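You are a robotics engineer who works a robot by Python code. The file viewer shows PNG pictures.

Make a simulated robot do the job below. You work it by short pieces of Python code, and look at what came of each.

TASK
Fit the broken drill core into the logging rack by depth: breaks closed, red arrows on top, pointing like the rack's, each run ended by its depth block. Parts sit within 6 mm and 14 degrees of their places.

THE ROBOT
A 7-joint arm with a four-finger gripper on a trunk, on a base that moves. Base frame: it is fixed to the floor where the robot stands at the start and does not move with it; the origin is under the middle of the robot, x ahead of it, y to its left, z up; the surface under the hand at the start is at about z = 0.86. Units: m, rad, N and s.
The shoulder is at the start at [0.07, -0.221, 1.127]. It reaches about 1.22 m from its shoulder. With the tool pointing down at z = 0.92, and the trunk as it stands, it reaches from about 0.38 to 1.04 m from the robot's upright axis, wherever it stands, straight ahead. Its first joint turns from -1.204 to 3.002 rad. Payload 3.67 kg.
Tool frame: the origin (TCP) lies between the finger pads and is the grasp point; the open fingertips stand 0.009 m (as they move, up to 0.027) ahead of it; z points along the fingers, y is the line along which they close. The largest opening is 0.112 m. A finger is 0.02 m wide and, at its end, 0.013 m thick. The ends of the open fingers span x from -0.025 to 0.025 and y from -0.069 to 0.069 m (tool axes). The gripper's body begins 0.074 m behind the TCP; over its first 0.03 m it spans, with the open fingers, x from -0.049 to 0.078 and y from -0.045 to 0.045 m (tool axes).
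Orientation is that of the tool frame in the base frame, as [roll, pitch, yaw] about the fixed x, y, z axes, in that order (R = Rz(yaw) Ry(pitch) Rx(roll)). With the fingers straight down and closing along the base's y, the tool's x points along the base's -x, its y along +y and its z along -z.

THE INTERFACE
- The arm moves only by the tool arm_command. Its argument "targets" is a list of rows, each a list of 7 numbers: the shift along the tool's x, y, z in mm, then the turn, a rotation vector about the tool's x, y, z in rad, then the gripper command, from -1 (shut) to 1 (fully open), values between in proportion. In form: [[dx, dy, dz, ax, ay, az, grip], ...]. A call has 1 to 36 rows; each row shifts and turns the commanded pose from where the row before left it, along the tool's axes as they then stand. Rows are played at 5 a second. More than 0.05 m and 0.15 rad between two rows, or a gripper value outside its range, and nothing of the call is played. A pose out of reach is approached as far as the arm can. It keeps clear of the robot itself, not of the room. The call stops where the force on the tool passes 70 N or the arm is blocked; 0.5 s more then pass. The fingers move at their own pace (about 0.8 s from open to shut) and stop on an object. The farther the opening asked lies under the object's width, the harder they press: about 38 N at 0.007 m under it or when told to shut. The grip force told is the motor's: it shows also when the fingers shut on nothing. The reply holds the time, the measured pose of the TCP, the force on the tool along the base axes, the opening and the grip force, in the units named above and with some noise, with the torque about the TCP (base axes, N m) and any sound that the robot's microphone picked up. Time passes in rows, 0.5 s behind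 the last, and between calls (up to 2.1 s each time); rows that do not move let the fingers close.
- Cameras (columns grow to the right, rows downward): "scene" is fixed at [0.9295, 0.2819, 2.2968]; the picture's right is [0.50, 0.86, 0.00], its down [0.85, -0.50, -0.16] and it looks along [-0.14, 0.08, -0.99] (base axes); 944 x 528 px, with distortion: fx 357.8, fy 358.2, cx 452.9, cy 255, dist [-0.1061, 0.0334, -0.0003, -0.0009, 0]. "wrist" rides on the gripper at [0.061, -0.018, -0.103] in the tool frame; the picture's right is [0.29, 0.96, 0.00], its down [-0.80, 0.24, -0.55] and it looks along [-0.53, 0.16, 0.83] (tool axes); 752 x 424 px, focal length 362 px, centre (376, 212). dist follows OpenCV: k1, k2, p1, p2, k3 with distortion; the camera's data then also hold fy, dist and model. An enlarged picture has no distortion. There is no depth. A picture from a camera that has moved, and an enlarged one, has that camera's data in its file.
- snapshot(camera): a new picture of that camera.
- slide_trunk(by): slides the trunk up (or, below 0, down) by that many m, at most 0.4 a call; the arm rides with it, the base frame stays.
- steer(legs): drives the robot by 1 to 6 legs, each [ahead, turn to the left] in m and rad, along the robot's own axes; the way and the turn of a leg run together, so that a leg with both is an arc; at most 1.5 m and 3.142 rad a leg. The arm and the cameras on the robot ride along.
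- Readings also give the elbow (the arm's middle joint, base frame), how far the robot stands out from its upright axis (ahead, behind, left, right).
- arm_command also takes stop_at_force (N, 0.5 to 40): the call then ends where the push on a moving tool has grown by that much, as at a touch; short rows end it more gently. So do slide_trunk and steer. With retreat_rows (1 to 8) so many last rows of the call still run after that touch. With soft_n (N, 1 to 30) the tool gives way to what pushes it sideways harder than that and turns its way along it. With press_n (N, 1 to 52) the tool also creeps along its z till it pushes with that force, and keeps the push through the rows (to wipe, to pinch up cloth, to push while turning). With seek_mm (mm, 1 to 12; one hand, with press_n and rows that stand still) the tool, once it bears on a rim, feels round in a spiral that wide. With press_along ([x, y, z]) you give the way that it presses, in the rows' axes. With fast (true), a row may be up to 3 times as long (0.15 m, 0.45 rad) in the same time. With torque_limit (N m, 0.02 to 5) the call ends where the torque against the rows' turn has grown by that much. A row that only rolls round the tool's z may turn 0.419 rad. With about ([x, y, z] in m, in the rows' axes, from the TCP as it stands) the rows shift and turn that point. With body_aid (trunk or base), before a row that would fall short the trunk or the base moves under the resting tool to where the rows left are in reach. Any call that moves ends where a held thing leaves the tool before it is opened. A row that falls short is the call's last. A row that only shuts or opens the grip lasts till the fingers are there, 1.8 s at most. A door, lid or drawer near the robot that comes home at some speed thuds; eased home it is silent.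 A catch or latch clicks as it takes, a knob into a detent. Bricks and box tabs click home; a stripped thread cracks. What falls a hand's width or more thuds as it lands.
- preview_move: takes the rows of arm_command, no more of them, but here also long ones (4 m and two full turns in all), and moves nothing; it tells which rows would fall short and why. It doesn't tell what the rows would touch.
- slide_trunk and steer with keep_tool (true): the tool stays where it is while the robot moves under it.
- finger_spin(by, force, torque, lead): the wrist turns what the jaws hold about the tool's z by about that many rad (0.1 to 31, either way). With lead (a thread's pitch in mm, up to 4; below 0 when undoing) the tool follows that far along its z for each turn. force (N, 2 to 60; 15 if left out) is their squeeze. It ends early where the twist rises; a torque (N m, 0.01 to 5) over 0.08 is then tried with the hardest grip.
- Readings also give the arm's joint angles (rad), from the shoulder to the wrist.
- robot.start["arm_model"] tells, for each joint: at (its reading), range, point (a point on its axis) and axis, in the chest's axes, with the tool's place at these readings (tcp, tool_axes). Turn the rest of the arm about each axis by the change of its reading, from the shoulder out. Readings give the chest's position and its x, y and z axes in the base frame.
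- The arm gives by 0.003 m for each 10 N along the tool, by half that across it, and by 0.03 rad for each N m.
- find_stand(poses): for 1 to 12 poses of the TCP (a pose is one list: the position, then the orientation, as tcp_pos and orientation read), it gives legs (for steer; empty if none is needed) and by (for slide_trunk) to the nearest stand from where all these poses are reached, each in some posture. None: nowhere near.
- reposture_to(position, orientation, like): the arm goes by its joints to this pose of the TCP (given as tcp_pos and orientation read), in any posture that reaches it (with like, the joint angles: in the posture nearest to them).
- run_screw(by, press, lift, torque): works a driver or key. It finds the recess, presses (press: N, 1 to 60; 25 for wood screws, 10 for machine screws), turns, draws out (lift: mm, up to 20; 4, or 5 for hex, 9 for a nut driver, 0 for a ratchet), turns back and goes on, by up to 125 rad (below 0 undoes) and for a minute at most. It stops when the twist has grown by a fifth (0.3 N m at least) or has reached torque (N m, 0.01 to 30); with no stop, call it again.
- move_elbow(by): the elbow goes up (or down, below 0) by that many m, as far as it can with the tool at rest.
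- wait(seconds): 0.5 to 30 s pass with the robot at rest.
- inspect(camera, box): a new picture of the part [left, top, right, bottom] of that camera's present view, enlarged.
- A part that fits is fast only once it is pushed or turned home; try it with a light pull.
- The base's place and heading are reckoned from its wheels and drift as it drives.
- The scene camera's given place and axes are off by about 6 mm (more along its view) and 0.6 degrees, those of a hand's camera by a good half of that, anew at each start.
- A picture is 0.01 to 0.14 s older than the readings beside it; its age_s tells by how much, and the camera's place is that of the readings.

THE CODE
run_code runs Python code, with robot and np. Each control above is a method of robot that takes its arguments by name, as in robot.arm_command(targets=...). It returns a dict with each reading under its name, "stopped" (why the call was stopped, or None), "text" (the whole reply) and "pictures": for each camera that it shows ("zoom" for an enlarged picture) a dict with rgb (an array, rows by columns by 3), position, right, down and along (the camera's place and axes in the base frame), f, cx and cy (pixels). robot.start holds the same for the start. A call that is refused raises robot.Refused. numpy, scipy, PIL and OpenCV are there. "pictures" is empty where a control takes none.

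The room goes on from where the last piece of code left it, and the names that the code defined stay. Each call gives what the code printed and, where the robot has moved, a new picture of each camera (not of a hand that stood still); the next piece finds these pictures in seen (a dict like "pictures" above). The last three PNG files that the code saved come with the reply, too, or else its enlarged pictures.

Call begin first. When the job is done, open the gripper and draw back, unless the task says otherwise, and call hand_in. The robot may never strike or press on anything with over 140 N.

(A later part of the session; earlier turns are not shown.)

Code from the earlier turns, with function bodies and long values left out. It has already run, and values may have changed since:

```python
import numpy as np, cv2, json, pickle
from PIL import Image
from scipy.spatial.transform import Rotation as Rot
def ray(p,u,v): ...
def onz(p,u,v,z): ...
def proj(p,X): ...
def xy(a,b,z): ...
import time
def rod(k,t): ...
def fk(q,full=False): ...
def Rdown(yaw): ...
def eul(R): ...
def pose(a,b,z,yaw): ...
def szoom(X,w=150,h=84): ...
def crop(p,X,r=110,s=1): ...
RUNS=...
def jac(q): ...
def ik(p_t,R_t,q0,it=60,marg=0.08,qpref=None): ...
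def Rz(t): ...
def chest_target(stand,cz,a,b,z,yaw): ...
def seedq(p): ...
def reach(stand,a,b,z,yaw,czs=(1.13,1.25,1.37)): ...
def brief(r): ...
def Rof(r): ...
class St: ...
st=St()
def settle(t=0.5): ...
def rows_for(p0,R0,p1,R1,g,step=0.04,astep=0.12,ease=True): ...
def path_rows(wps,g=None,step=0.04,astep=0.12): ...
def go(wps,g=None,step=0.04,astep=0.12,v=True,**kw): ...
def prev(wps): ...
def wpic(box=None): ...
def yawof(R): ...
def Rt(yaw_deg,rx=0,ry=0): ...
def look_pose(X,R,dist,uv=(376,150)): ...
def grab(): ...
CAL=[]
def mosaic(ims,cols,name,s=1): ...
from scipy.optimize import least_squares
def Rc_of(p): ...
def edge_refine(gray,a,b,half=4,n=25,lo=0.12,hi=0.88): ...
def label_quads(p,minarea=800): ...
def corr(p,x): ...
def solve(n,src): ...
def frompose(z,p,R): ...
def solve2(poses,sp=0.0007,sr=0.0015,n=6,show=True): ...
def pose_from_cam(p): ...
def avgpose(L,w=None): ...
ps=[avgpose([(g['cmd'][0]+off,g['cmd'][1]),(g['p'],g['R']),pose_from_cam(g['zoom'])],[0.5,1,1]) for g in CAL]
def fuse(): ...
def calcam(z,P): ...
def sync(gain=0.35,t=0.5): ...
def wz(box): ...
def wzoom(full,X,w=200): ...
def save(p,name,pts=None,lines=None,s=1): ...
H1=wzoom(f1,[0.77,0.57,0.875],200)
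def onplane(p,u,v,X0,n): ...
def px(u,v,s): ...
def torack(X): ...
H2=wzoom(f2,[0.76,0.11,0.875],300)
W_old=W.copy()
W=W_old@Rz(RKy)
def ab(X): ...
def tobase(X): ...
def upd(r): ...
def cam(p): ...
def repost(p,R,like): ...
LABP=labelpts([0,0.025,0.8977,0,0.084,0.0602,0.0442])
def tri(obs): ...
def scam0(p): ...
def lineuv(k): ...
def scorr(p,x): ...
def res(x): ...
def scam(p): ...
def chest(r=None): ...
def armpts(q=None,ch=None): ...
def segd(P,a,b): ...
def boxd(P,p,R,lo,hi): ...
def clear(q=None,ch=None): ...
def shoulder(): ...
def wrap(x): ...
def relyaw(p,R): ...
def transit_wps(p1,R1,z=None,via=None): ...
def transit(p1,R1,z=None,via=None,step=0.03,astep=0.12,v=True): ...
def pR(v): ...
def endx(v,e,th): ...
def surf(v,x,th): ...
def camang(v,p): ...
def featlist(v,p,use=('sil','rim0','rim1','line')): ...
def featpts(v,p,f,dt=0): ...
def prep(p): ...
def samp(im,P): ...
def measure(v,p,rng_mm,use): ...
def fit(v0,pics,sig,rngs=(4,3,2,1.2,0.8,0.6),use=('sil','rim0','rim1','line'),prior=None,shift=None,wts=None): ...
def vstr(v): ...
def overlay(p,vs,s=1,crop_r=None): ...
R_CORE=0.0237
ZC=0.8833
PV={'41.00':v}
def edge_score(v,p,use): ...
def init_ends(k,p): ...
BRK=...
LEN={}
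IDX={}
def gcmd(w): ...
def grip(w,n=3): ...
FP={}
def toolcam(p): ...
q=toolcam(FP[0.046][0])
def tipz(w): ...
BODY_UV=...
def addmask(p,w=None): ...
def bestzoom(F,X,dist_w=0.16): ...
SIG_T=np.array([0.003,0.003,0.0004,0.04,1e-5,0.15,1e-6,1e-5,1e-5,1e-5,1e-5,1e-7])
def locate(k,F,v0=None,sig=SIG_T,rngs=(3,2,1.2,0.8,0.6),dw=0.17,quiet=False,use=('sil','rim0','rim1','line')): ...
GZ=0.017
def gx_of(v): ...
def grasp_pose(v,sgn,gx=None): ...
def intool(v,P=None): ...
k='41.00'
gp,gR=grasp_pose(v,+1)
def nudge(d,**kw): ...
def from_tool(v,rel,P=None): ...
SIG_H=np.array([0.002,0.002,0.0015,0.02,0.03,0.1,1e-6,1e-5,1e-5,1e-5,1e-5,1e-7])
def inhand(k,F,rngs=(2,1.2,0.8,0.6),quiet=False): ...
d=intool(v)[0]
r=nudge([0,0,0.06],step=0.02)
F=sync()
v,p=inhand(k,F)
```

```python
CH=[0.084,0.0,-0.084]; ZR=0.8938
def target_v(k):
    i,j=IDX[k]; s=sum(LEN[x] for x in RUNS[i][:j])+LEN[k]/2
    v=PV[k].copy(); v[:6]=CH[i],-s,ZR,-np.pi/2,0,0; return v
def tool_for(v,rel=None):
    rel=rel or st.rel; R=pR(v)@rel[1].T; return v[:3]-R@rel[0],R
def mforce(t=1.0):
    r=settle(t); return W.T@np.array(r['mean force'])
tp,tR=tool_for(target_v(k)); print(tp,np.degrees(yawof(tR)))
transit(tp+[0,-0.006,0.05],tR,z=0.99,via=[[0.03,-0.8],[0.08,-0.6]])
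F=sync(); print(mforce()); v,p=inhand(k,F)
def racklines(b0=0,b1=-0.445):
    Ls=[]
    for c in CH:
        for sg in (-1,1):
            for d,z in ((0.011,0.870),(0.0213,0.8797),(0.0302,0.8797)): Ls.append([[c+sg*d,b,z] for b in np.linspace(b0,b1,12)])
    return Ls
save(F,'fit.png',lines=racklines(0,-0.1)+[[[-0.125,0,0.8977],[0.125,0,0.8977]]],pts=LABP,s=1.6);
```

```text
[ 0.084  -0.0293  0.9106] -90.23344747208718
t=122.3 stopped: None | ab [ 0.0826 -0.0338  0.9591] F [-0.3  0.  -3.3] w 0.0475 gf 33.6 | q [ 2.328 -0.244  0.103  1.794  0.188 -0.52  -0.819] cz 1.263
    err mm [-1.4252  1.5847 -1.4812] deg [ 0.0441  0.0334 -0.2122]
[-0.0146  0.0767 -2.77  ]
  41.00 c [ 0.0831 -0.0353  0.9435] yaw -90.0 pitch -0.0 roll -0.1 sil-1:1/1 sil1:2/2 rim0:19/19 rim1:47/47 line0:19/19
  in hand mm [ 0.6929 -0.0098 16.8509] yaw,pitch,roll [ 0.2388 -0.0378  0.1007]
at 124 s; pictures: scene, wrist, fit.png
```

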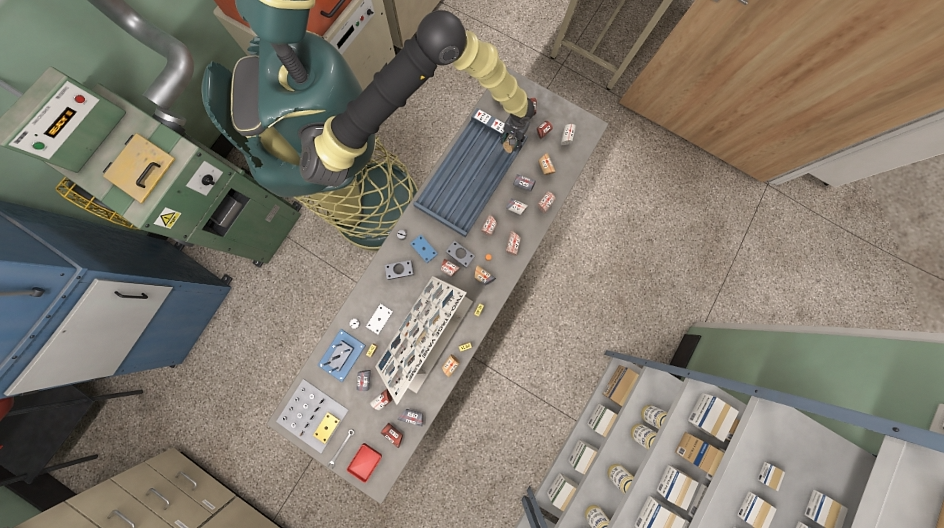

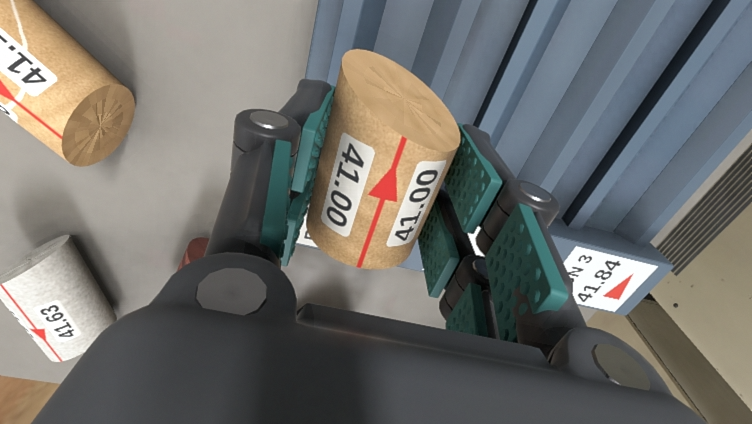

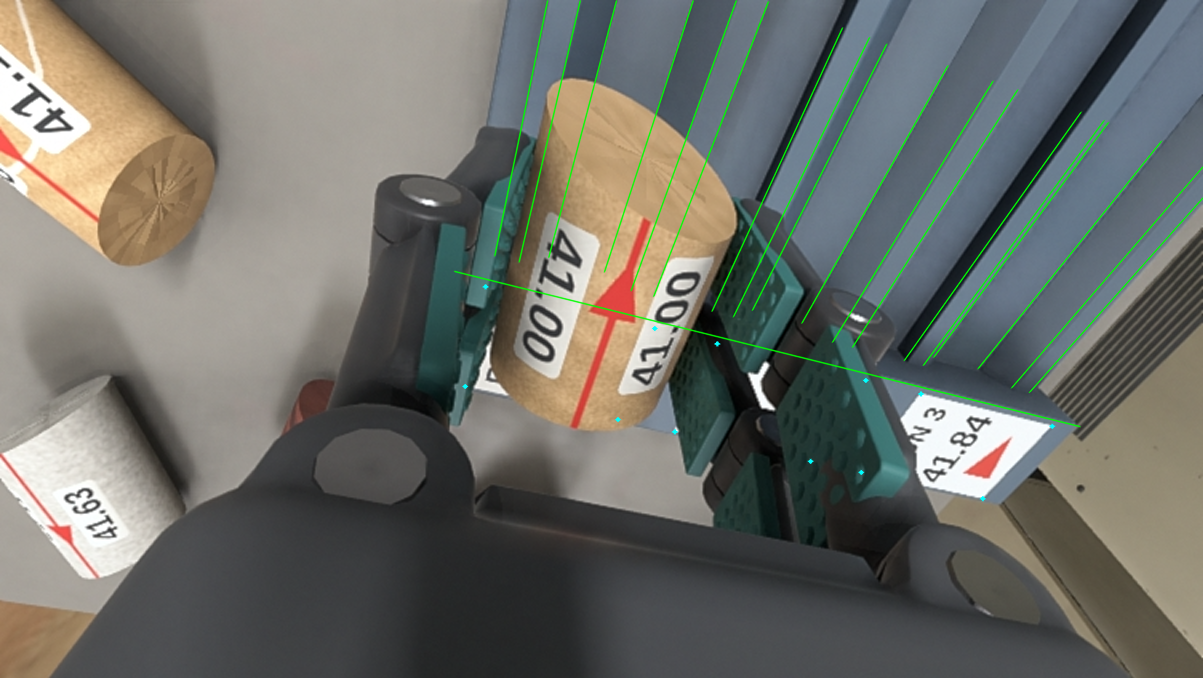

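```python
tp,tR=tool_for(target_v(k))
go([(tp+[0,-0.006,0.015],tR)],step=0.012); sync()
go([(tp+[0,-0.006,0.003],tR)],step=0.003,stop_at_force=4); sync()
F0=mforce(); print('F0',F0)
for i in range(12):
    nudge([0,0,-0.0005],v=False); f=mforce(0.5)-F0; print('cmd',(st.cmd[0]-tp)*1000,'meas',(st.p-tp)*1000,'dF',f)
    if f[2]>2.0: break
```

```text
t=124.9 stopped: None | ab [ 0.0847 -0.0341  0.925 ] F [-0.5 -0.5 -2.3] w 0.0475 gf 33.6 | q [ 2.269 -0.244  0.096  1.778  0.183 -0.478 -0.815] cz 1.263
    err mm [ 0.6402  1.2081 -0.6513] deg [-0.0368  0.1052 -0.2067]
t=126.7 stopped: None | ab [ 0.0836 -0.035   0.9136] F [ 0.1  0.  -2.9] w 0.0475 gf 33.7 | q [ 2.25  -0.246  0.096  1.775  0.182 -0.463 -0.813] cz 1.263
    err mm [-0.4277  0.314  -0.0513] deg [-0.0368  0.1052 -0.2067]
F0 [-0.2631 -0.2886 -2.84  ]
cmd [-0.0095 -5.8583  2.114 ] meas [-0.4762 -5.7735  3.1487] dF [0.2418 0.003  0.    ]
cmd [-0.0095 -5.8583  1.614 ] meas [-0.5829 -6.1718  2.7487] dF [1.7459 0.9411 2.59  ]
at 130 s; pictures: scene, wrist
```

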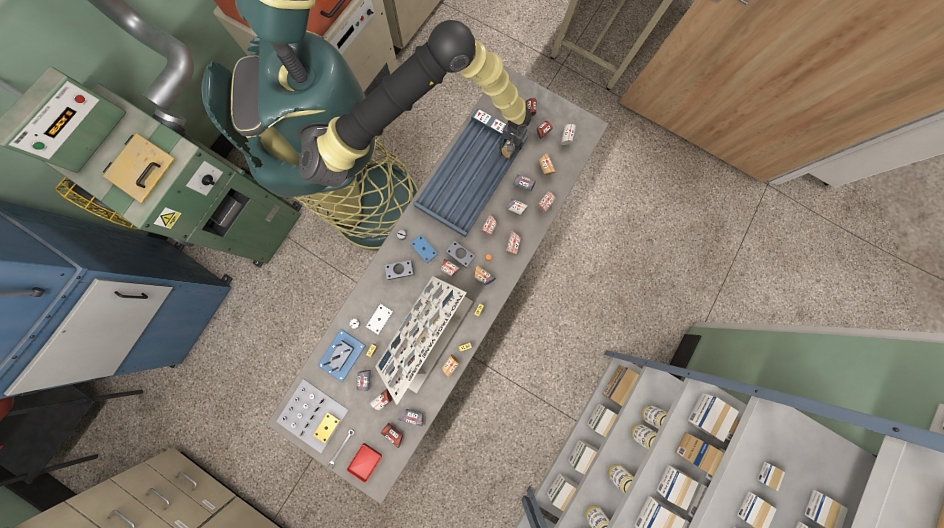

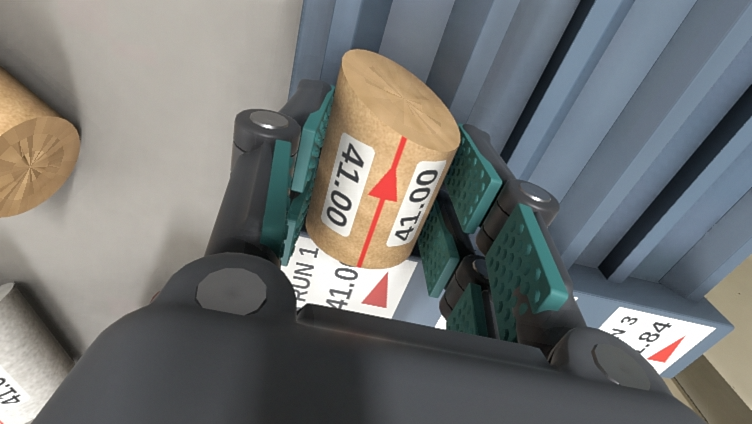

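```python
def probe(da,z0=0.0035,thr=1.3):
    go([(tp+[st.cmd[0][0]-tp[0],-0.006,z0],tR),(tp+[da,-0.006,z0],tR)],v=False); f0=mforce(1.0)
    for i in range(16):
        nudge([0,0,-0.0004],v=False); f=mforce(0.5)-f0
        if f[2]>thr: break
    f=mforce(1.0)-f0
    print('da',da*1000,'cmd z',(st.cmd[0]-tp)[2]*1000,'meas',(st.p-tp)*1000,'dF',f)
for da in (0.0007,0.0014,0.0021,0.0): probe(da)
go([(tp+[0.0,-0.006,0.004],tR)],v=False);
```

```text
da 0.7 cmd z 1.5000000000001679 meas [-0.127  -4.938   1.6487] dF [-1.0942 -0.7766  3.27  ]
da 1.4 cmd z 1.9000000000001238 meas [-0.2923 -4.6176  1.9487] dF [-1.1672 -0.496   3.11  ]
da 2.1 cmd z 2.7000000000000357 meas [ 1.5051 -5.5005  2.7487] dF [0.7954 0.1762 2.52  ]
da 0.0 cmd z 2.3000000000000798 meas [ 1.5626 -4.1601  0.5487] dF [-0.1174 -0.2322  2.16  ]
at 154 s; pictures: scene, wrist
```

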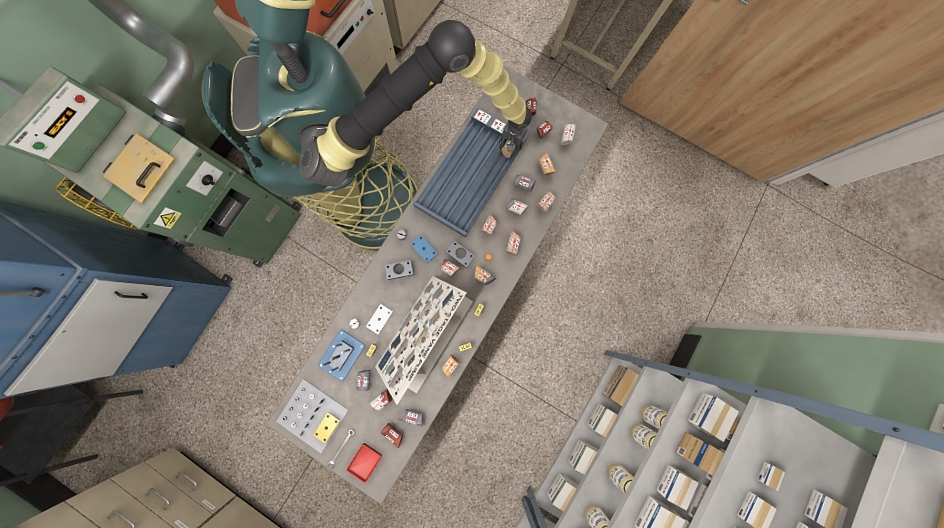

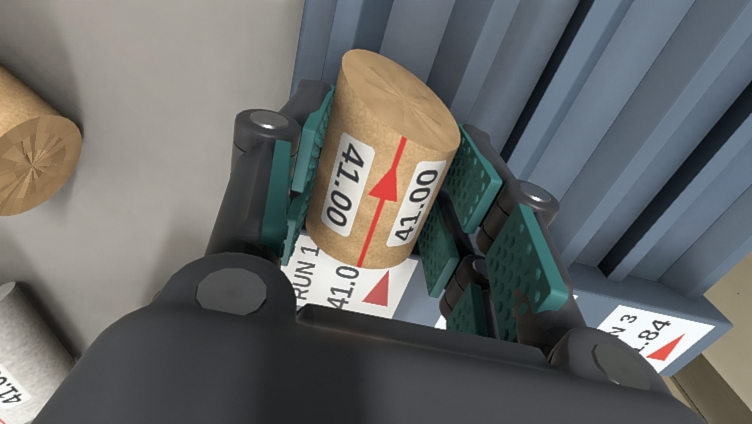

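```python
ZR=0.8958
PROF=np.array([0.011,0.872,0.0213,0.0302,0.8807,-0.445])
def rack_segs(pr=None,head=True):
    fw,fz,ri,ro,rz,bf=PROF if pr is None else pr; S=[]
    for c in CH:
        for sg in (-1,1):
            for d,z in ((fw,fz),(ri,rz),(ro,rz)): S.append(([c+sg*d,-0.004,z],[c+sg*d,bf+0.004,z],110,'rail'))
    for i in range(3):
        Q=LABP[[4*i,4*i+1,4*i+3,4*i+2]]
        for j in range(4): S.append((Q[j]*0.92+0.08*Q[(j+1)%4],Q[j]*0.08+0.92*Q[(j+1)%4],14,'lab'))
    S.append(([-0.12,bf-0.0125,0.8975],[0.12,bf-0.0125,0.8975],50,'foot'))
    return S
def rack_pts(pr=None):
    P=[];T=[];K=[]
    for a,b,n,kd in rack_segs(pr):
        a=np.array(a);b=np.array(b); P.append(a+np.linspace(0,1,n)[:,None]*(b-a)); T.append(np.tile((b-a)/np.linalg.norm(b-a),(n,1))); K+=[kd]*n
    return np.vstack(P),np.vstack(T),np.array(K)
def occluded(p,P,vs):
    o=p['position']; occ=np.zeros(len(P),bool); ts=np.linspace(0.004,1,120)
    X=P[:,None]+(ts**2)[None,:,None]*(o-P)[:,None]
    for v in vs:
        Y=(X-v[:3])@pR(v); occ|=((np.hypot(Y[...,1],Y[...,2])<v[11]+0.003)&(np.abs(Y[...,0])<v[6]/2+0.015)).any(1)
    low=P[:,2]<0.89
    occ|=low&((X[...,2]<0.90)&(np.abs(X[...,0])<0.127)&((X[...,1]>-0.002)|(X[...,1]<-0.443))).any(1)
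    return occ
def movecam(p,d):
    q=dict(p); R=Rot.from_rotvec(d[3:]).as_matrix(); q['position']=p['position']+d[:3]
    for k_ in ('right','down','along'): q[k_]=R@p[k_]
    return q
def rack_meas(p,rng_mm,vs,pr=None):
    prep(p); P,T,K=rack_pts(pr); H,Wd=p['rgb'].shape[:2]; dep=(P-p['position'])@p['along']; U=proj(p,P)
    ok=(dep>0.03)&(U[:,0]>5)&(U[:,0]<Wd-6)&(U[:,1]>5)&(U[:,1]<H-6)
    if 'mask' in p: ok&=samp(cv2.erode(p['mask'],np.ones((9,9),np.uint8)).astype(np.float32),np.clip(U,-1,2000)[None])[0]>0.99
    idx=np.where(ok)[0]; idx=idx[~occluded(p,P[idx],vs)]
    if len(idx)==0: return idx,np.zeros((0,2)),np.zeros((0,2)),np.zeros(0)
    U=U[idx]; Tt=proj(p,P[idx]+1e-4*T[idx])-U; Tt/=np.linalg.norm(Tt,axis=1)[:,None]; N=np.stack([-Tt[:,1],Tt[:,0]],1); sc=p['f']/dep[idx]/1000
    rng=max(1.5,rng_mm*np.median(sc)); s=np.linspace(-rng-2,rng+2,int(4*(rng+2))+1); Q=U[:,None]+s[None,:,None]*N[:,None]
    im=sum(samp(p['blur'],Q+k_*Tt[:,None]) for k_ in (-3,-1.5,0,1.5,3))/5; g=np.linalg.norm(np.gradient(im,s[1]-s[0],axis=1),axis=2)
    i=(np.sqrt(g)*np.exp(-0.5*(s/rng)**2)*(np.abs(s)<=rng)).argmax(1); w=(np.abs(s[None]-s[i][:,None])<=1.2)*g**3+1e-12; off=(w*s).sum(1)/w.sum(1)
    good=g[np.arange(len(i)),i]>1.5
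    return idx[good],(U+off[:,None]*N)[good],N[good],sc[good]
def rackfit(pics,vs=[],sp=0.001,sr=0.001,rngs=(2,1.2,0.7),freeprof=False):
    n=len(pics); D=np.zeros((n,6)); pr=PROF.copy(); sg6=np.r_[[sp]*3,[sr]*3]
    for p in pics: prep(p)
    for rg in rngs:
        M=[rack_meas(movecam(p,d),rg,vs,pr) for p,d in zip(pics,D)]; P0=rack_pts(pr)[0]
        def res(x):
            DD=x[:6*n].reshape(n,6)*sg6; P=rack_pts(PROF+x[6*n:]*0.002)[0] if freeprof else P0; R=[]
            for p,d,(idx,U,N,sc) in zip(pics,DD,M):
                e=((proj(movecam(p,d),P[idx])-U)*N).sum(1)/sc/max(0.2,rg/5); R.append(0.5*np.sign(e)*np.sqrt(np.log1p(e*e)))
            return np.concatenate(R+[x])
        s=least_squares(res,np.r_[(D/sg6).ravel(),(pr-PROF)/0.002 if freeprof else []],max_nfev=15); D=s.x[:6*n].reshape(n,6)*sg6
        if freeprof: pr=PROF+s.x[6*n:]*0.002
    P=rack_pts(pr)[0]
    inl=[(int((np.abs(((proj(movecam(p,d),P[idx])-U)*N).sum(1)/sc)<0.3).sum()),len(idx)) for p,d,(idx,U,N,sc) in zip(pics,D,M)]
    return D,pr,inl
def reframe_old(P): return ab(W_old@P[0]),W.T@W_old@P[1]
pics=[addmask(calcam(g['zoom'],reframe_old(P)),0.112) for g,P in zip(CAL,ps)][:16:2]
pics+=[addmask(calcam(h,reframe_old(h['tool'])),0.112) for h in (H1,H2)]
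t0=time.time(); D,pr,inl=rackfit(pics,freeprof=True,sp=0.0005,sr=0.0007); print(pr,inl,time.time()-t0); print(D*1000)
```

```text
[ 0.0108  0.8714  0.0211  0.0297  0.8815 -0.4445] [(436, 437), (381, 381), (493, 507), (590, 596), (1410, 1498), (686, 702), (374, 415), (503, 507), (150, 161), (106, 106)] 8.489651441574097
[[-0.6065 -0.0142 -0.4753 -0.1326  0.1984  0.2275]
 [-0.2849 -0.0203 -0.4534 -0.1231  0.1978  0.1571]
 [-0.1093  0.0116 -0.0471 -0.0368  0.0987 -0.1167]
 [-0.1668  0.2114 -0.2711  0.0056  0.1187  0.6153]
 [-0.3902 -0.0105  0.388  -0.2003  0.2329  0.7671]
 [ 0.3505 -0.1107  0.076  -0.2736 -0.2901  0.1062]
 [ 0.4218  0.5686  0.2389  0.3875 -0.1348 -0.0197]
 [ 0.1534  0.4291 -0.5297 -0.0475 -0.3062  0.2887]
 [ 0.5503  0.7057  0.0451  0.2633 -0.0864 -0.5825]
 [ 0.3975 -0.0336  0.1381 -0.0248 -0.235  -0.0199]]
at 154 s; pictures: none, as the robot has not moved
```

```python
PROF=np.array([0.0108,0.8715,0.0211,0.0297,0.8815,-0.4447]); ZR=0.8955
PLACED={}
def vloc(F=None,held=None,quiet=False,sp=0.001,sr=0.001):
    F=addmask(F or calcam(wpic(),st.est)); vs=list(PLACED.values())+([from_tool(PV[held],st.rel,F['tool'])] if held else [])
    D,_,inl=rackfit([F],vs,sp=sp,sr=sr); d=D[0]; P,R=F['tool']; Rd=Rot.from_rotvec(d[3:]).as_matrix()
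    P2=F['position']+d[:3]+Rd@(P-F['position'])
    if not quiet: print('  vloc shift mm',(P2-P)*1000,'rot mrad',d[3:]*1000,inl)
    return P2,Rd@R
tp,tR=tool_for(target_v(k))
F=sync(); P=vloc(F,k); print('cmd',(st.cmd[0]-tp)*1000,'vis',(P[0]-tp)*1000)
d=tp+[0,-0.005,0.0012]-P[0]; nudge(d,v=False)
f0=mforce(1.5); P=vloc(None,k,True); print('vis',(P[0]-tp)*1000,f0)
for i in range(16):
    nudge([0,0.0005,0],v=False); f=mforce(0.5)-f0; st.est=st.cmd; P=vloc(None,k,True)
    print('cmd',(st.cmd[0]-tp)*1000,'vis',(P[0]-tp)*1000,'dF',f)
    if f[1]<-1.5: break
```

```text
vloc shift mm [ 0.1189  1.2638 -0.2353] rot mrad [ 0.381  -0.1251 -0.0347] [(199, 243)]
cmd [-0.32   -6.1265  2.0023] vis [-0.4753 -4.9711  1.5119]
vis [-0.1985 -4.9509  1.3216] [-0.0039  0.0136 -2.89  ]
cmd [ 0.1553 -5.6554  1.6904] vis [-0.1745 -4.9328  1.4565] dF [-0.1028 -0.206   0.3   ]
cmd [ 0.1553 -5.1554  1.6904] vis [ 1.0328 -4.2838  1.1853] dF [-0.136  -0.0389 -0.08  ]
cmd [ 0.1553 -4.6554  1.6904] vis [ 0.799  -3.4387  1.0287] dF [-0.2429  0.0776  0.36  ]
cmd [ 0.1553 -4.1554  1.6904] vis [ 0.8042 -3.4027  1.0556] dF [-0.3546  0.0824  0.03  ]
cmd [ 0.1553 -3.6554  1.6904] vis [ 0.6113 -2.4812  0.8107] dF [-0.0915  0.371   0.04  ]
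cmd [ 0.1553 -3.1554  1.6904] vis [ 0.6093 -2.5088  0.8266] dF [0.0942 0.1079 0.14  ]
cmd [ 0.1553 -2.6554  1.6904] vis [ 0.4131 -1.6026  1.6046] dF [0.099  0.1166 0.11  ]
cmd [ 0.1553 -2.1554  1.6904] vis [ 0.4063 -1.574   1.5569] dF [-0.4574 -0.1236  0.32  ]
cmd [ 0.1553 -1.6554  1.6904] vis [ 0.214  -0.6551  1.3208] dF [0.167  0.1361 0.23  ]
cmd [ 0.1553 -1.1554  1.6904] vis [ 0.5391 -0.5434  1.0878] dF [-0.167  -0.1361  0.3   ]
cmd [ 0.1553 -0.6554  1.6904] vis [0.4    0.1746 0.9115] dF [ 0.1839 -0.6167  0.2   ]
cmd [ 0.1553 -0.1554  1.6904] vis [ 0.0101  0.2042 -0.0958] dF [ 0.2202 -3.107  -0.01  ]
at 167 s; pictures: scene, wrist
```

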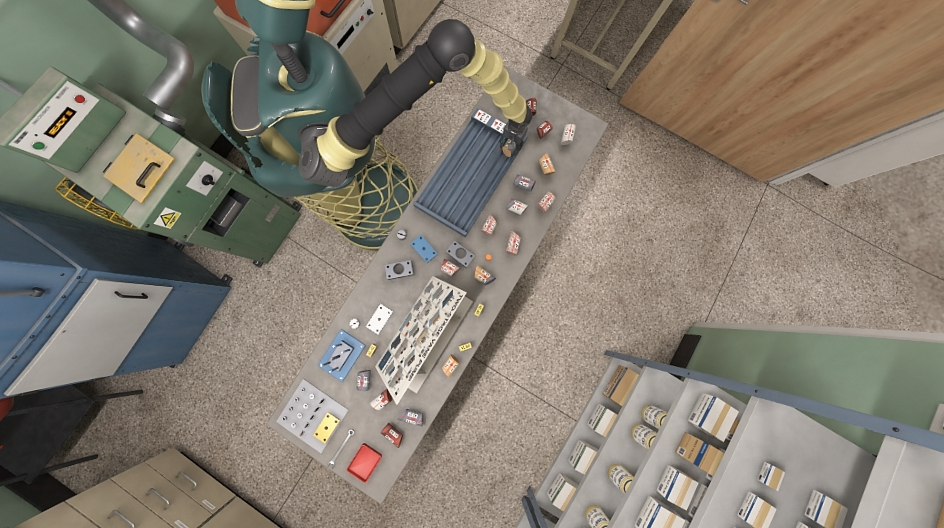

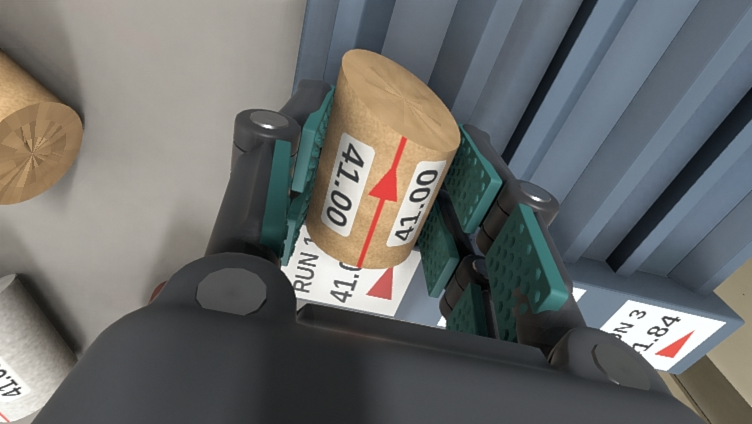

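```python
for i in range(8):
    nudge([0,0,-0.0005],v=False); f=mforce(0.5)-f0; print('dF',f)
    if f[2]>1.8: break
r=grip(0.050,3); brief(r); r=grip(0.062,2); brief(r)
nudge([0,0,0.012],step=0.004,v=False); nudge([0,0,0.04],step=0.015)
def check(k,F=None,rngs=(2.5,1.5,1,0.6),v0=None):
    F=F or sync(); PLACED[k]=target_v(k) if v0 is None else v0
    P=vloc(F,None,True); F=calcam(F,P); keep=st.est; st.est=P
    sig=SIG_T.copy(); sig[2]=0.001; sig[4]=0.02
    v,p=locate(k,F,PLACED[k],sig,rngs,dw=0.19,use=('sil','rim0','rim1','line','noface')); st.est=keep; PLACED[k]=v; t=target_v(k)
    print('  PLACED',k,'off mm',(v[:3]-t[:3])*1000,'deg',np.degrees(wrap(v[3:6]-t[3:6]))); return v,p
v,p=check(k)
Image.fromarray(overlay(p,[v])).save('fit.png')
```

```text
dF [-0.986  -5.2396  0.86  ]
dF [-1.2979 -4.9979  0.78  ]
dF [-0.918  -5.3231  1.46  ]
dF [-1.2971 -4.7697  1.32  ]
dF [-0.8152 -5.0142  1.79  ]
dF [ 0.0808 -4.059   2.96  ]
t=173.1 stopped: None | ab [ 0.0859 -0.0283  0.9127] F [-0.7 -0.5 -0.3] w 0.05 gf 0.0 | q [ 2.244 -0.251  0.096  1.765  0.176 -0.463 -0.805] cz 1.262
t=173.9 stopped: None | ab [ 0.0852 -0.0287  0.9117] F [-0.2  0.2  0. ] w 0.0618 gf 0.0 | q [ 2.244 -0.251  0.096  1.763  0.176 -0.463 -0.803] cz 1.262
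t=176.3 stopped: None | ab [ 0.0826 -0.0294  0.9613] F [-0.1 -0.6 -0.4] w 0.0618 gf 0.0 | q [ 2.328 -0.243  0.11   1.787  0.168 -0.52  -0.796] cz 1.262
    err mm [-1.5961  0.0634 -1.7418] deg [-0.0169 -0.3556 -0.0915]
  41.00 c [ 0.0845 -0.0298  0.8955] yaw -90.0 pitch -0.0 roll 0.7 sil-1:24/24 sil1:24/24 rim0:31/31 rim1:29/30 line0:19/19
  PLACED 41.00 off mm [ 0.5357  0.2027 -0.0476] deg [-0.0467 -0.0303  0.7287]
at 177 s; pictures: scene, wrist, fit.png
```

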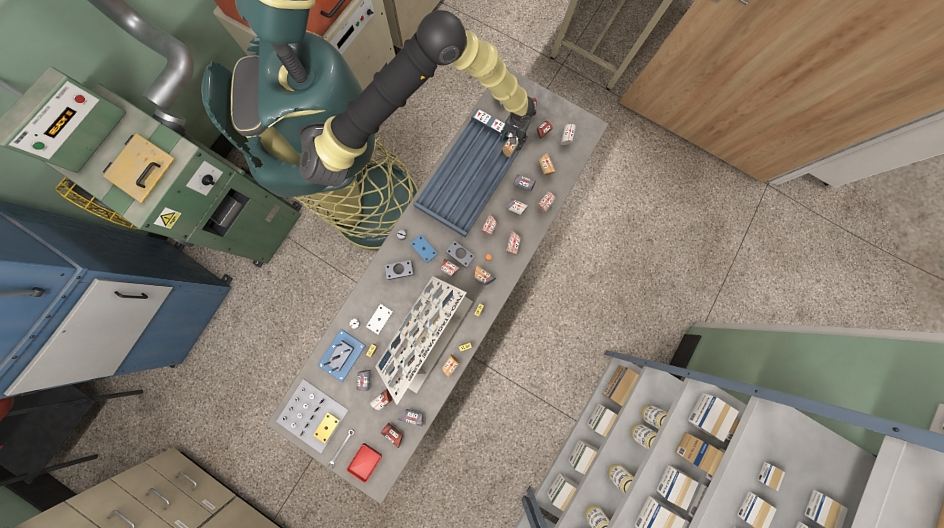

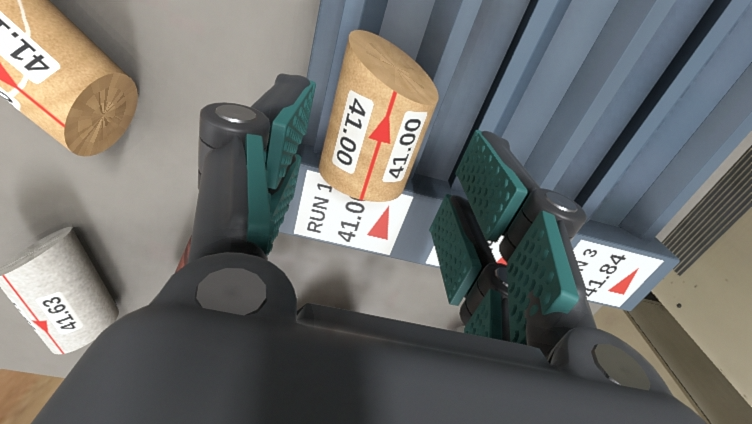

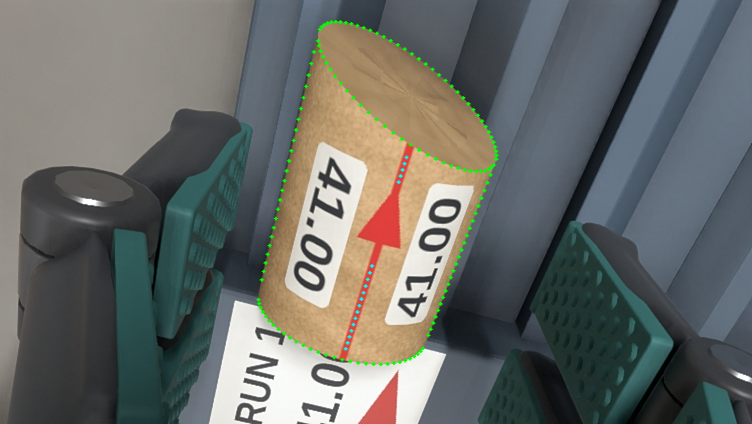

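```python
def hover(k,sgn,z=1.0,via=None,w=0.068,hz=0.085):
    if abs(st.r['width']-w)>0.003: grip(w)
    gp,gR=grasp_pose(PV[k],sgn); transit(gp+[0,0,hz],gR,z=max(z,gp[2]+hz),via=via,v=False)
    F=sync(); v,p=locate(k,F); print('  moved from scene estimate',(v[:3]-PV[k][:3])*1000); PV[k]=v; return v,p
def pick(k,sgn,gx=None,lift=0.08):
    v=PV[k]; gx=gx_of(v) if gx is None else gx; gp,gR=grasp_pose(v,sgn,gx)
    r=go([(gp+[0,0,0.045],gR)],step=0.02,v=False)
    r=go([(gp,gR)],step=0.005,stop_at_force=6,v=False)
    if r['stopped']: raise RuntimeError(r['text'])
    F=sync(); v,p=locate(k,F); d,Rr=intool(v); print('  in tool',d*1000)
    e=np.array([d[0]+sgn*gx,d[1],0])
    if np.linalg.norm(e)>0.004: raise RuntimeError('off centre')
    if np.linalg.norm(e)>0.0006: nudge(st.cmd[1]@e,v=False)
    st.rel=(np.array([-sgn*gx,0,d[2]]),Rr)
    grip(0.052,2); r=grip(0.041,3); print('  grip',r['width'],r['gripper_force'])
    nudge([0,0,0.02],step=0.005,v=False); nudge([0,0,lift-0.02],step=0.02,v=False)
    F=sync(); print('  load',st.r['mean force'],'w',st.r['width']); return inhand(k,F)
def seat_v(k):
    t=target_v(k); i,j=IDX[k]
    if j>0:
        pk=RUNS[i][j-1]; t[1]=0.5*(t[1]+PLACED[pk][1]-LEN[pk]/2-LEN[k]/2)
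    return t
def approach(k,z=1.0,via=None,back=0.006):
    tp,tR=tool_for(seat_v(k)); transit(tp+[0,-back,0.06],tR,z=z,via=via,v=False)
    F=sync(); v,p=inhand(k,F,quiet=True); return v,p
def place(k,back=0.006,fthr=1.3,wopen=0.060):
    tp,tR=tool_for(seat_v(k))
    r=go([(tp+[0,-back,0.03],tR)],step=0.01,stop_at_force=5,v=False)
    if r['stopped']: raise RuntimeError(r['text'])
    F=sync(); P=vloc(F,k); e=P[0]-st.cmd[0]; e[1]=np.clip(e[1],-0.001,0.001)
    r=go([(tp+[0,-back,0.004]-e,tR)],step=0.004,stop_at_force=4,v=False)
    if r['stopped']: raise RuntimeError(r['text'])
    F=sync(0); f0=mforce(1.5); P=vloc(F,k,True); print('  vis',(P[0]-tp)*1000,'f0',f0)
    d=tp+[0,-0.003,0.0012]-P[0]; nudge(d,step=0.0015,v=False); log=[]
    for i in range(20):
        f=mforce(0.5)-f0; log.append(np.round(f,1).tolist())
        if f[1]<-fthr and f[2]<1.5: break
        if f[1]<-3: break
        nudge([np.clip(f[0],-2,2)*0.00012*(abs(f[0])>1),0.0005,0.0003*(f[2]>1.5)],v=False)
    else: raise RuntimeError('no touch %s'%log)
    P=vloc(calcam(wpic(),st.cmd),k,True); print('  touch after',i,'steps',log[-3:],'vis',(P[0]-tp)*1000); log=[]
    for i in range(12):
        nudge([np.clip(f[0],-3,3)*0.0001*(abs(f[0])>1.2),-0.00025*(f[1]<-2.8),-0.0005],v=False); f=mforce(0.5)-f0; log.append(np.round(f,1).tolist())
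        if f[2]>2.0: break
    print('  down',log)
    grip(0.050,3); r=grip(wopen,2)
    r=nudge([0,0,0.016],step=0.004,v=False); nudge([0,0,0.04],step=0.015,v=False)
    return check(k)
def show(*items,name='fit.png',s=0.8):
    mosaic([overlay(p,[v]) for v,p in items],2,name,s)
k='41.42'
a1=hover(k,-1); a2=pick(k,-1); a3=approach(k); brief(st.r); show(a1,a2)
```

```text
41.42 c [ 0.2136 -0.1356  0.8834] yaw 10.8 pitch -0.0 roll 0.4 sil-1:22/24 sil1:24/24 rim0:24/44 rim1:31/31 line0:19/19
  moved from scene estimate [-0.436  -0.5374  0.0738]
  41.42 c [ 0.2141 -0.1353  0.8832] yaw 11.0 pitch -0.0 roll 0.0 sil-1:21/21 sil1:24/24 rim0:34/55 rim1:20/20 line0:19/19
  in tool [-0.2335  0.0931 16.9405]
  grip 0.0476 29.9
  load [-0.25, 0.0, -3.39] w 0.0476
  41.42 c [ 0.2146 -0.1346  0.9632] yaw 10.8 pitch -0.5 roll 0.7 sil-1:3/3 sil1:6/6 rim0:54/54 rim1:18/18 line0:19/19
  in hand mm [-0.4821  0.0236 17.1302] yaw,pitch,roll [-179.9681   -0.3305    0.5482]
  in hand mm [-0.3115  0.0802 16.9463] yaw,pitch,roll [-179.9626   -0.1647    0.7915]
t=198.4 stopped: None | ab [-0.0003 -0.0447  0.9739] F [-0.1  0.6 -2.8] w 0.0476 gf 30.1 | q [ 2.421 -0.253  0.223  1.948  0.099 -0.445  2.478] cz 1.262
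at 198 s; pictures: scene, wrist, fit.png
```

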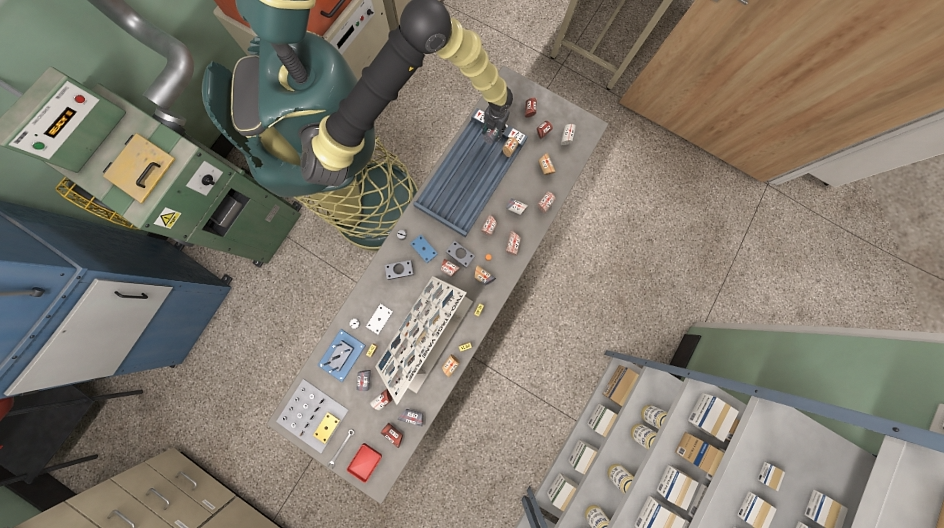

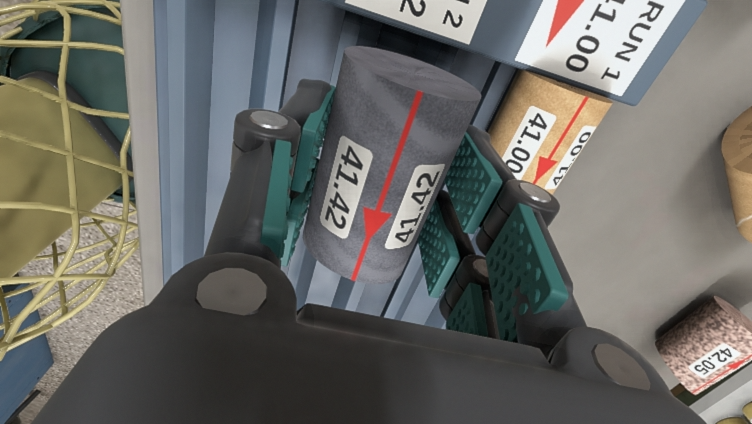

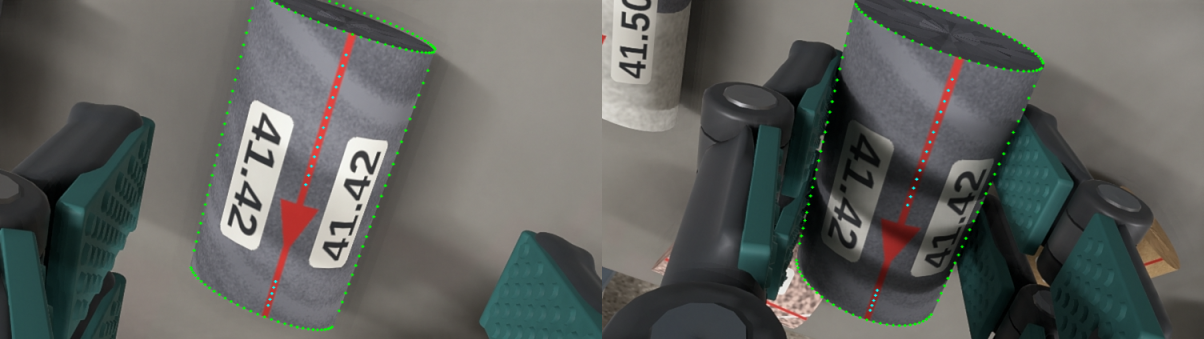

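```python
BRK[2][2]=(-0.265,-0.115); BRK[1][5]=(0.44,-0.245); BRK[0][4]=(0.435,-0.195); BRK[1][4]=(-0.26,-0.08)
for kk,(i,j) in IDX.items():
    PV[kk][7:11]=np.r_[BRK[i][j],BRK[i][j+1]]; PV[kk][6]=LEN[kk]-0.0004
F=sync(); inhand(k,F)
a4=place(k); show(a4,s=1)
```

```text
41.42 c [ 0.0003 -0.0451  0.9575] yaw -89.8 pitch 0.6 roll 0.3 sil-1:3/3 sil1:6/6 rim0:51/51 rim1:17/18 line0:19/19
  in hand mm [-0.0234 -0.0319 16.4057] yaw,pitch,roll [-179.8585    0.5232    0.7805]
  vloc shift mm [ 0.0877  0.0149 -0.2447] rot mrad [-0.     -0.1053  0.8032] [(119, 121)]
  vis [-0.3248 -5.8626  4.187 ] f0 [ 0.1524  0.1098 -3.91  ]
  touch after 5 steps [[-0.0, -0.0, 0.0], [-0.1, -0.2, 0.5], [-0.9, -1.6, 0.2]] vis [ 0.1225 -0.8145  1.3078]
  down [[-0.2, -2.1, 0.4], [-0.5, -0.7, 0.5], [-0.3, -0.7, 0.7], [-0.4, -0.7, 0.3], [-0.2, 0.0, 4.2]]
  41.42 c [ 0.0007 -0.0401  0.8963] yaw -89.9 pitch 0.5 roll 0.4 sil-1:24/24 sil1:24/24 rim0:31/31 rim1:31/31 line0:19/19
  PLACED 41.42 off mm [ 0.6644 -0.0966  0.8064] deg [0.0753 0.4576 0.3801]
at 221 s; pictures: scene, wrist, fit.png
```

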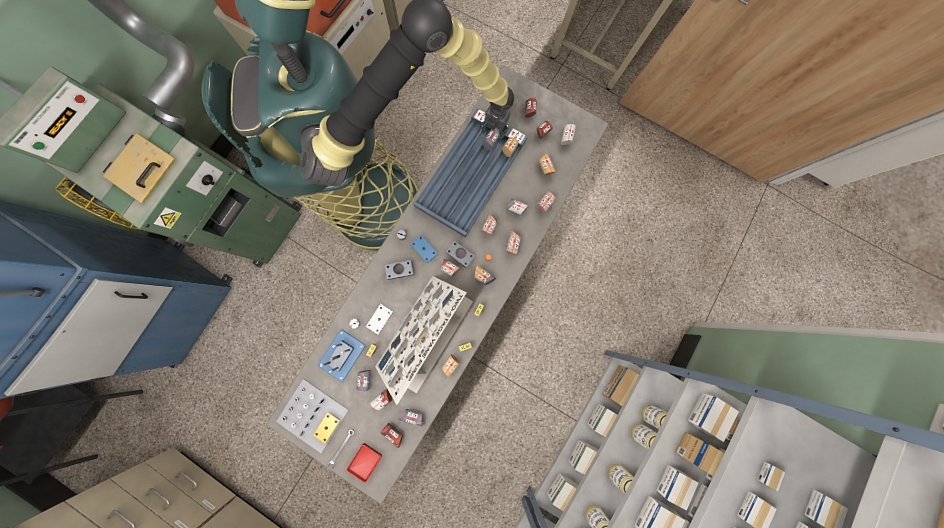

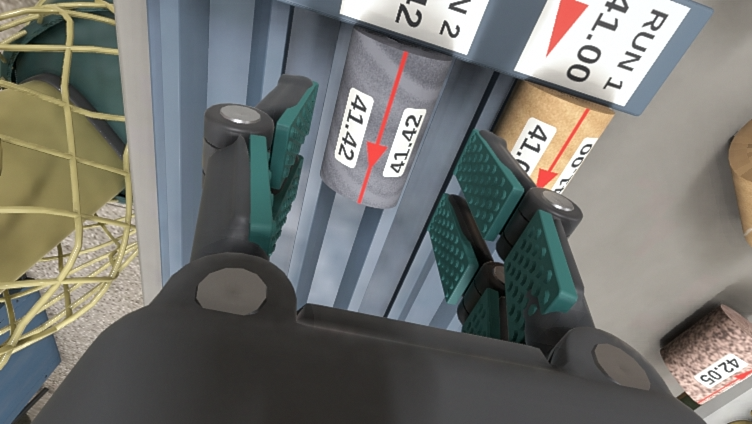

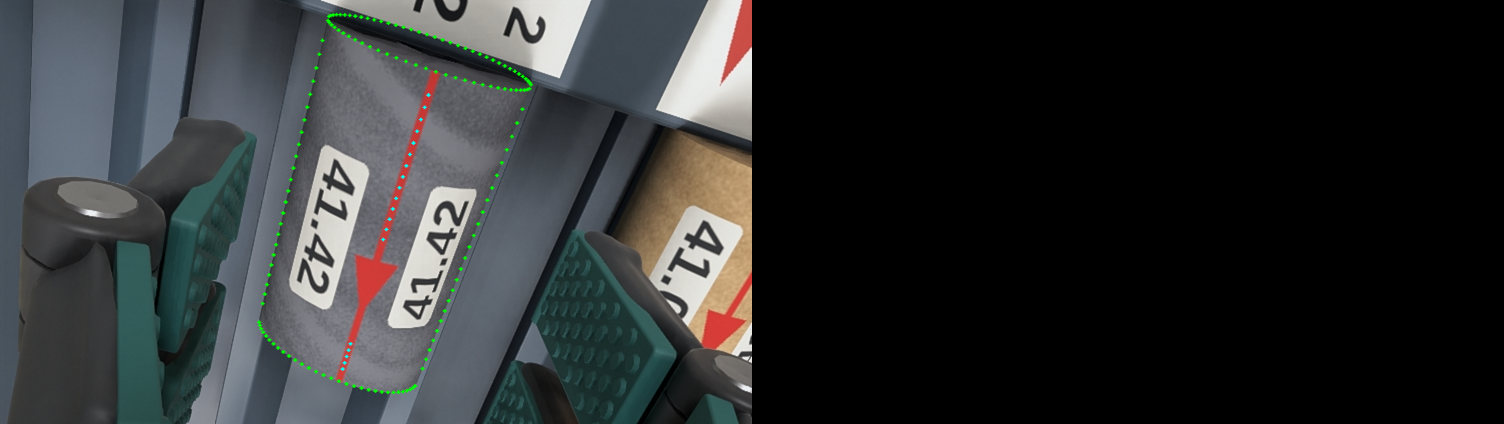

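```python
SIG_H=np.array([0.002,0.002,0.0015,0.002,0.0005,0.1,1e-6,1e-5,1e-5,1e-5,1e-5,1e-7])
k='41.50'
a1=hover(k,-1); a2=pick(k,-1); a3=approach(k); a4=place(k); brief(st.r); show(a2,a4)
```

```text
41.50 c [ 0.2398 -0.2427  0.8847] yaw 7.5 pitch 0.0 roll 0.2 sil-1:23/24 sil1:24/24 rim0:27/27 rim1:31/31 line0:19/19
  moved from scene estimate [-0.0401 -0.5824  1.4382]
  41.50 c [ 0.2395 -0.2417  0.8847] yaw 7.5 pitch 0.0 roll 0.3 sil-1:24/24 sil1:22/24 rim0:68/68 rim1:23/23 line0:19/19
  in tool [-0.6238  0.1118 16.8362]
  grip 0.0475 30.1
  load [-0.01, 0.31, -3.26] w 0.0469
  41.50 c [ 0.2397 -0.2421  0.9652] yaw 7.5 pitch 0.1 roll -0.0 sil-1:2/2 sil1:3/4 rim0:67/69 rim1:19/19 line0:19/19
  in hand mm [ 0.3398 -0.041  16.2136] yaw,pitch,roll [-179.9817    0.1213    0.1145]
  in hand mm [ 0.4403 -0.0849 16.0769] yaw,pitch,roll [-179.9668    0.142     0.0233]
  vloc shift mm [ 0.2662 -0.0053 -0.2072] rot mrad [-0.072   0.1791  0.1284] [(147, 160)]
  vis [ 0.3637 -5.6546  3.5998] f0 [ 0.0476 -0.0379 -3.22  ]
  touch after 9 steps [[0.3, -0.2, -0.2], [-0.1, -0.2, 0.1], [-0.2, -1.4, -0.3]] vis [-1.1431  1.4669  1.6337]
  down [[-0.1, -0.9, -0.2], [0.0, -2.7, 2.8]]
  41.50 c [-0.0006 -0.1143  0.8963] yaw -90.0 pitch 0.2 roll -0.1 sil-1:4/24 sil1:23/24 rim0:29/31 rim1:31/31 line0:19/19
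  PLACED 41.50 off mm [-0.5638  0.7315  0.7952] deg [ 0.0071  0.1536 -0.0544]
t=266.7 stopped: None | ab [-0.0009 -0.1152  0.9682] F [-0.1  0.4  0. ] w 0.0601 gf 0.1 | q [ 2.452 -0.208  0.18   2.087  0.134 -0.346  2.384] cz 1.262
at 267 s; pictures: scene, wrist, fit.png
```

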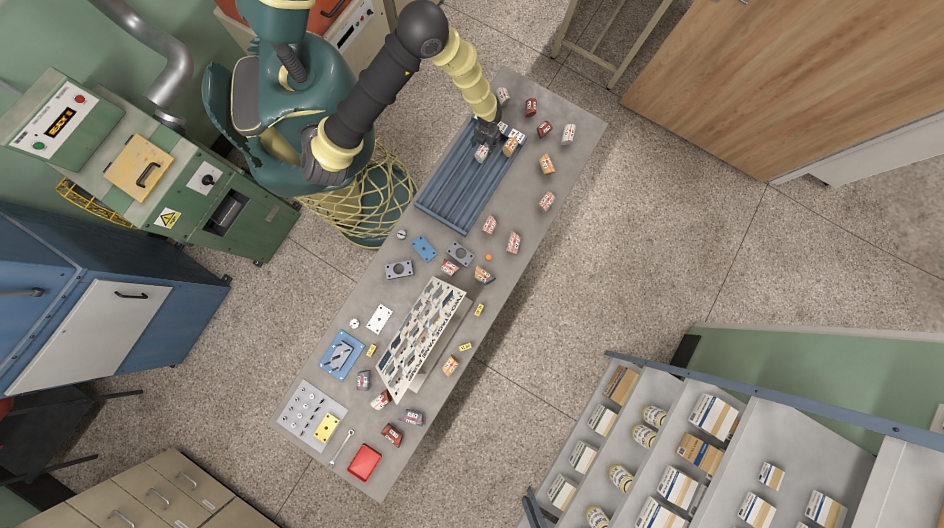

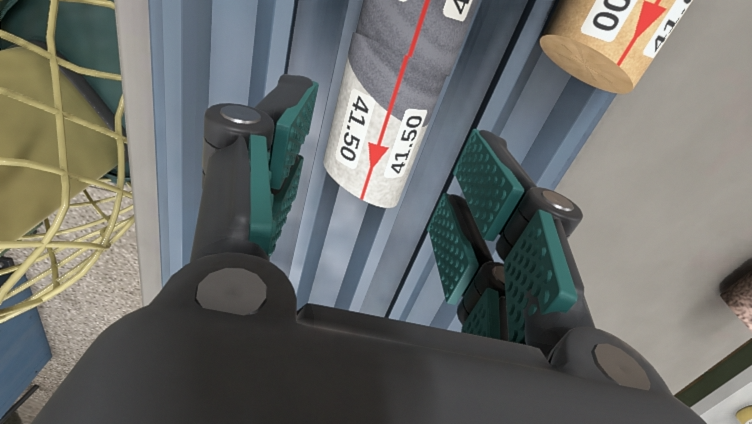

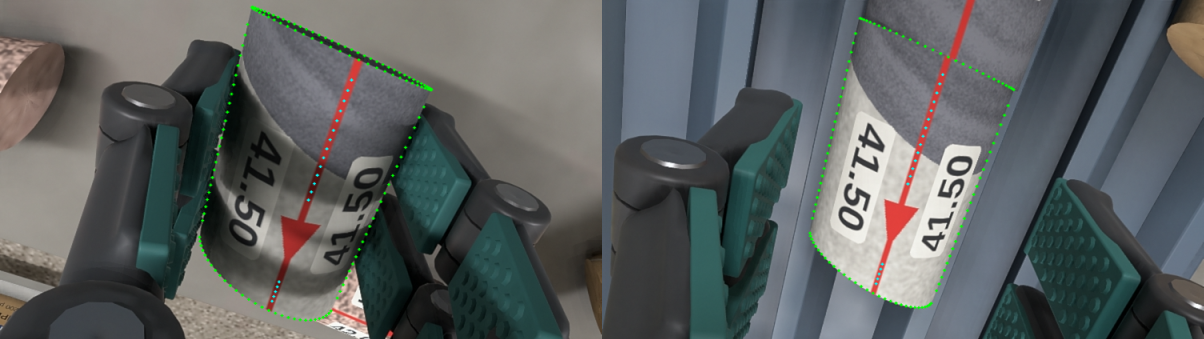

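```python
R_CORE=0.0238
for kk in PV: PV[kk][11]=R_CORE; PV[kk][2]=0.8836
k='41.57'
a1=hover(k,+1); a2=pick(k,+1); a3=approach(k); a4=place(k); brief(st.r); show(a2,a4)
```

```text
41.57 c [-0.0606  0.1651  0.8831] yaw -41.8 pitch 0.0 roll 0.2 sil-1:24/24 sil1:24/24 rim0:32/32 rim1:66/69 line0:19/19
  moved from scene estimate [-0.4807 -1.1024 -0.4839]
  41.57 c [-0.061   0.1655  0.8834] yaw -41.6 pitch 0.0 roll 0.2 sil-1:23/24 sil1:22/22 rim0:19/19 rim1:67/69 line0:19/19
  in tool [-7.1709  0.228  16.5705]
  grip 0.0475 29.1
  load [0.09, 0.17, -2.96] w 0.0475
  41.57 c [-0.06    0.1652  0.9626] yaw -41.6 pitch -0.0 roll 0.5 sil-1:4/4 rim0:17/19 rim1:55/56 line0:19/19
  in hand mm [-5.3932  0.207  16.9332] yaw,pitch,roll [ 0.2292 -0.1743  0.5716]
  in hand mm [-5.3246  0.193  16.8342] yaw,pitch,roll [ 0.1952 -0.1846  0.5472]
  vloc shift mm [ 0.8581 -0.0183 -0.3777] rot mrad [-0.0932 -0.3968  0.3912] [(216, 237)]
  vis [-0.5115 -7.339   4.7813] f0 [ 0.0797 -0.0213 -2.74  ]
  touch after 9 steps [[-0.1, -0.2, -0.0], [-0.1, -1.3, 0.0], [-1.7, -3.4, 0.4]] vis [0.0667 2.6903 2.3423]
  down [[-0.7, -3.2, 1.2], [-0.8, -2.7, 1.2], [-0.4, -2.6, 0.7], [0.2, -2.4, 0.5], [0.2, -3.1, 0.7], [-0.2, -0.9, 2.2]]
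  41.57 c [-0.0003 -0.1784  0.8946] yaw -90.2 pitch 0.6 roll 0.3 sil-1:24/24 sil1:24/24 rim0:26/31 rim1:29/30 line0:19/19
  PLACED 41.57 off mm [-0.3084  1.5751 -0.8663] deg [-0.205   0.5516  0.2837]
t=319.2 stopped: None | ab [-0.0016 -0.183   0.9688] F [0.1 0.  0.2] w 0.0599 gf 0.0 | q [ 2.321  0.351  0.454  2.215 -1.234 -0.588  0.36 ] cz 1.266
at 319 s; pictures: scene, wrist, fit.png
```

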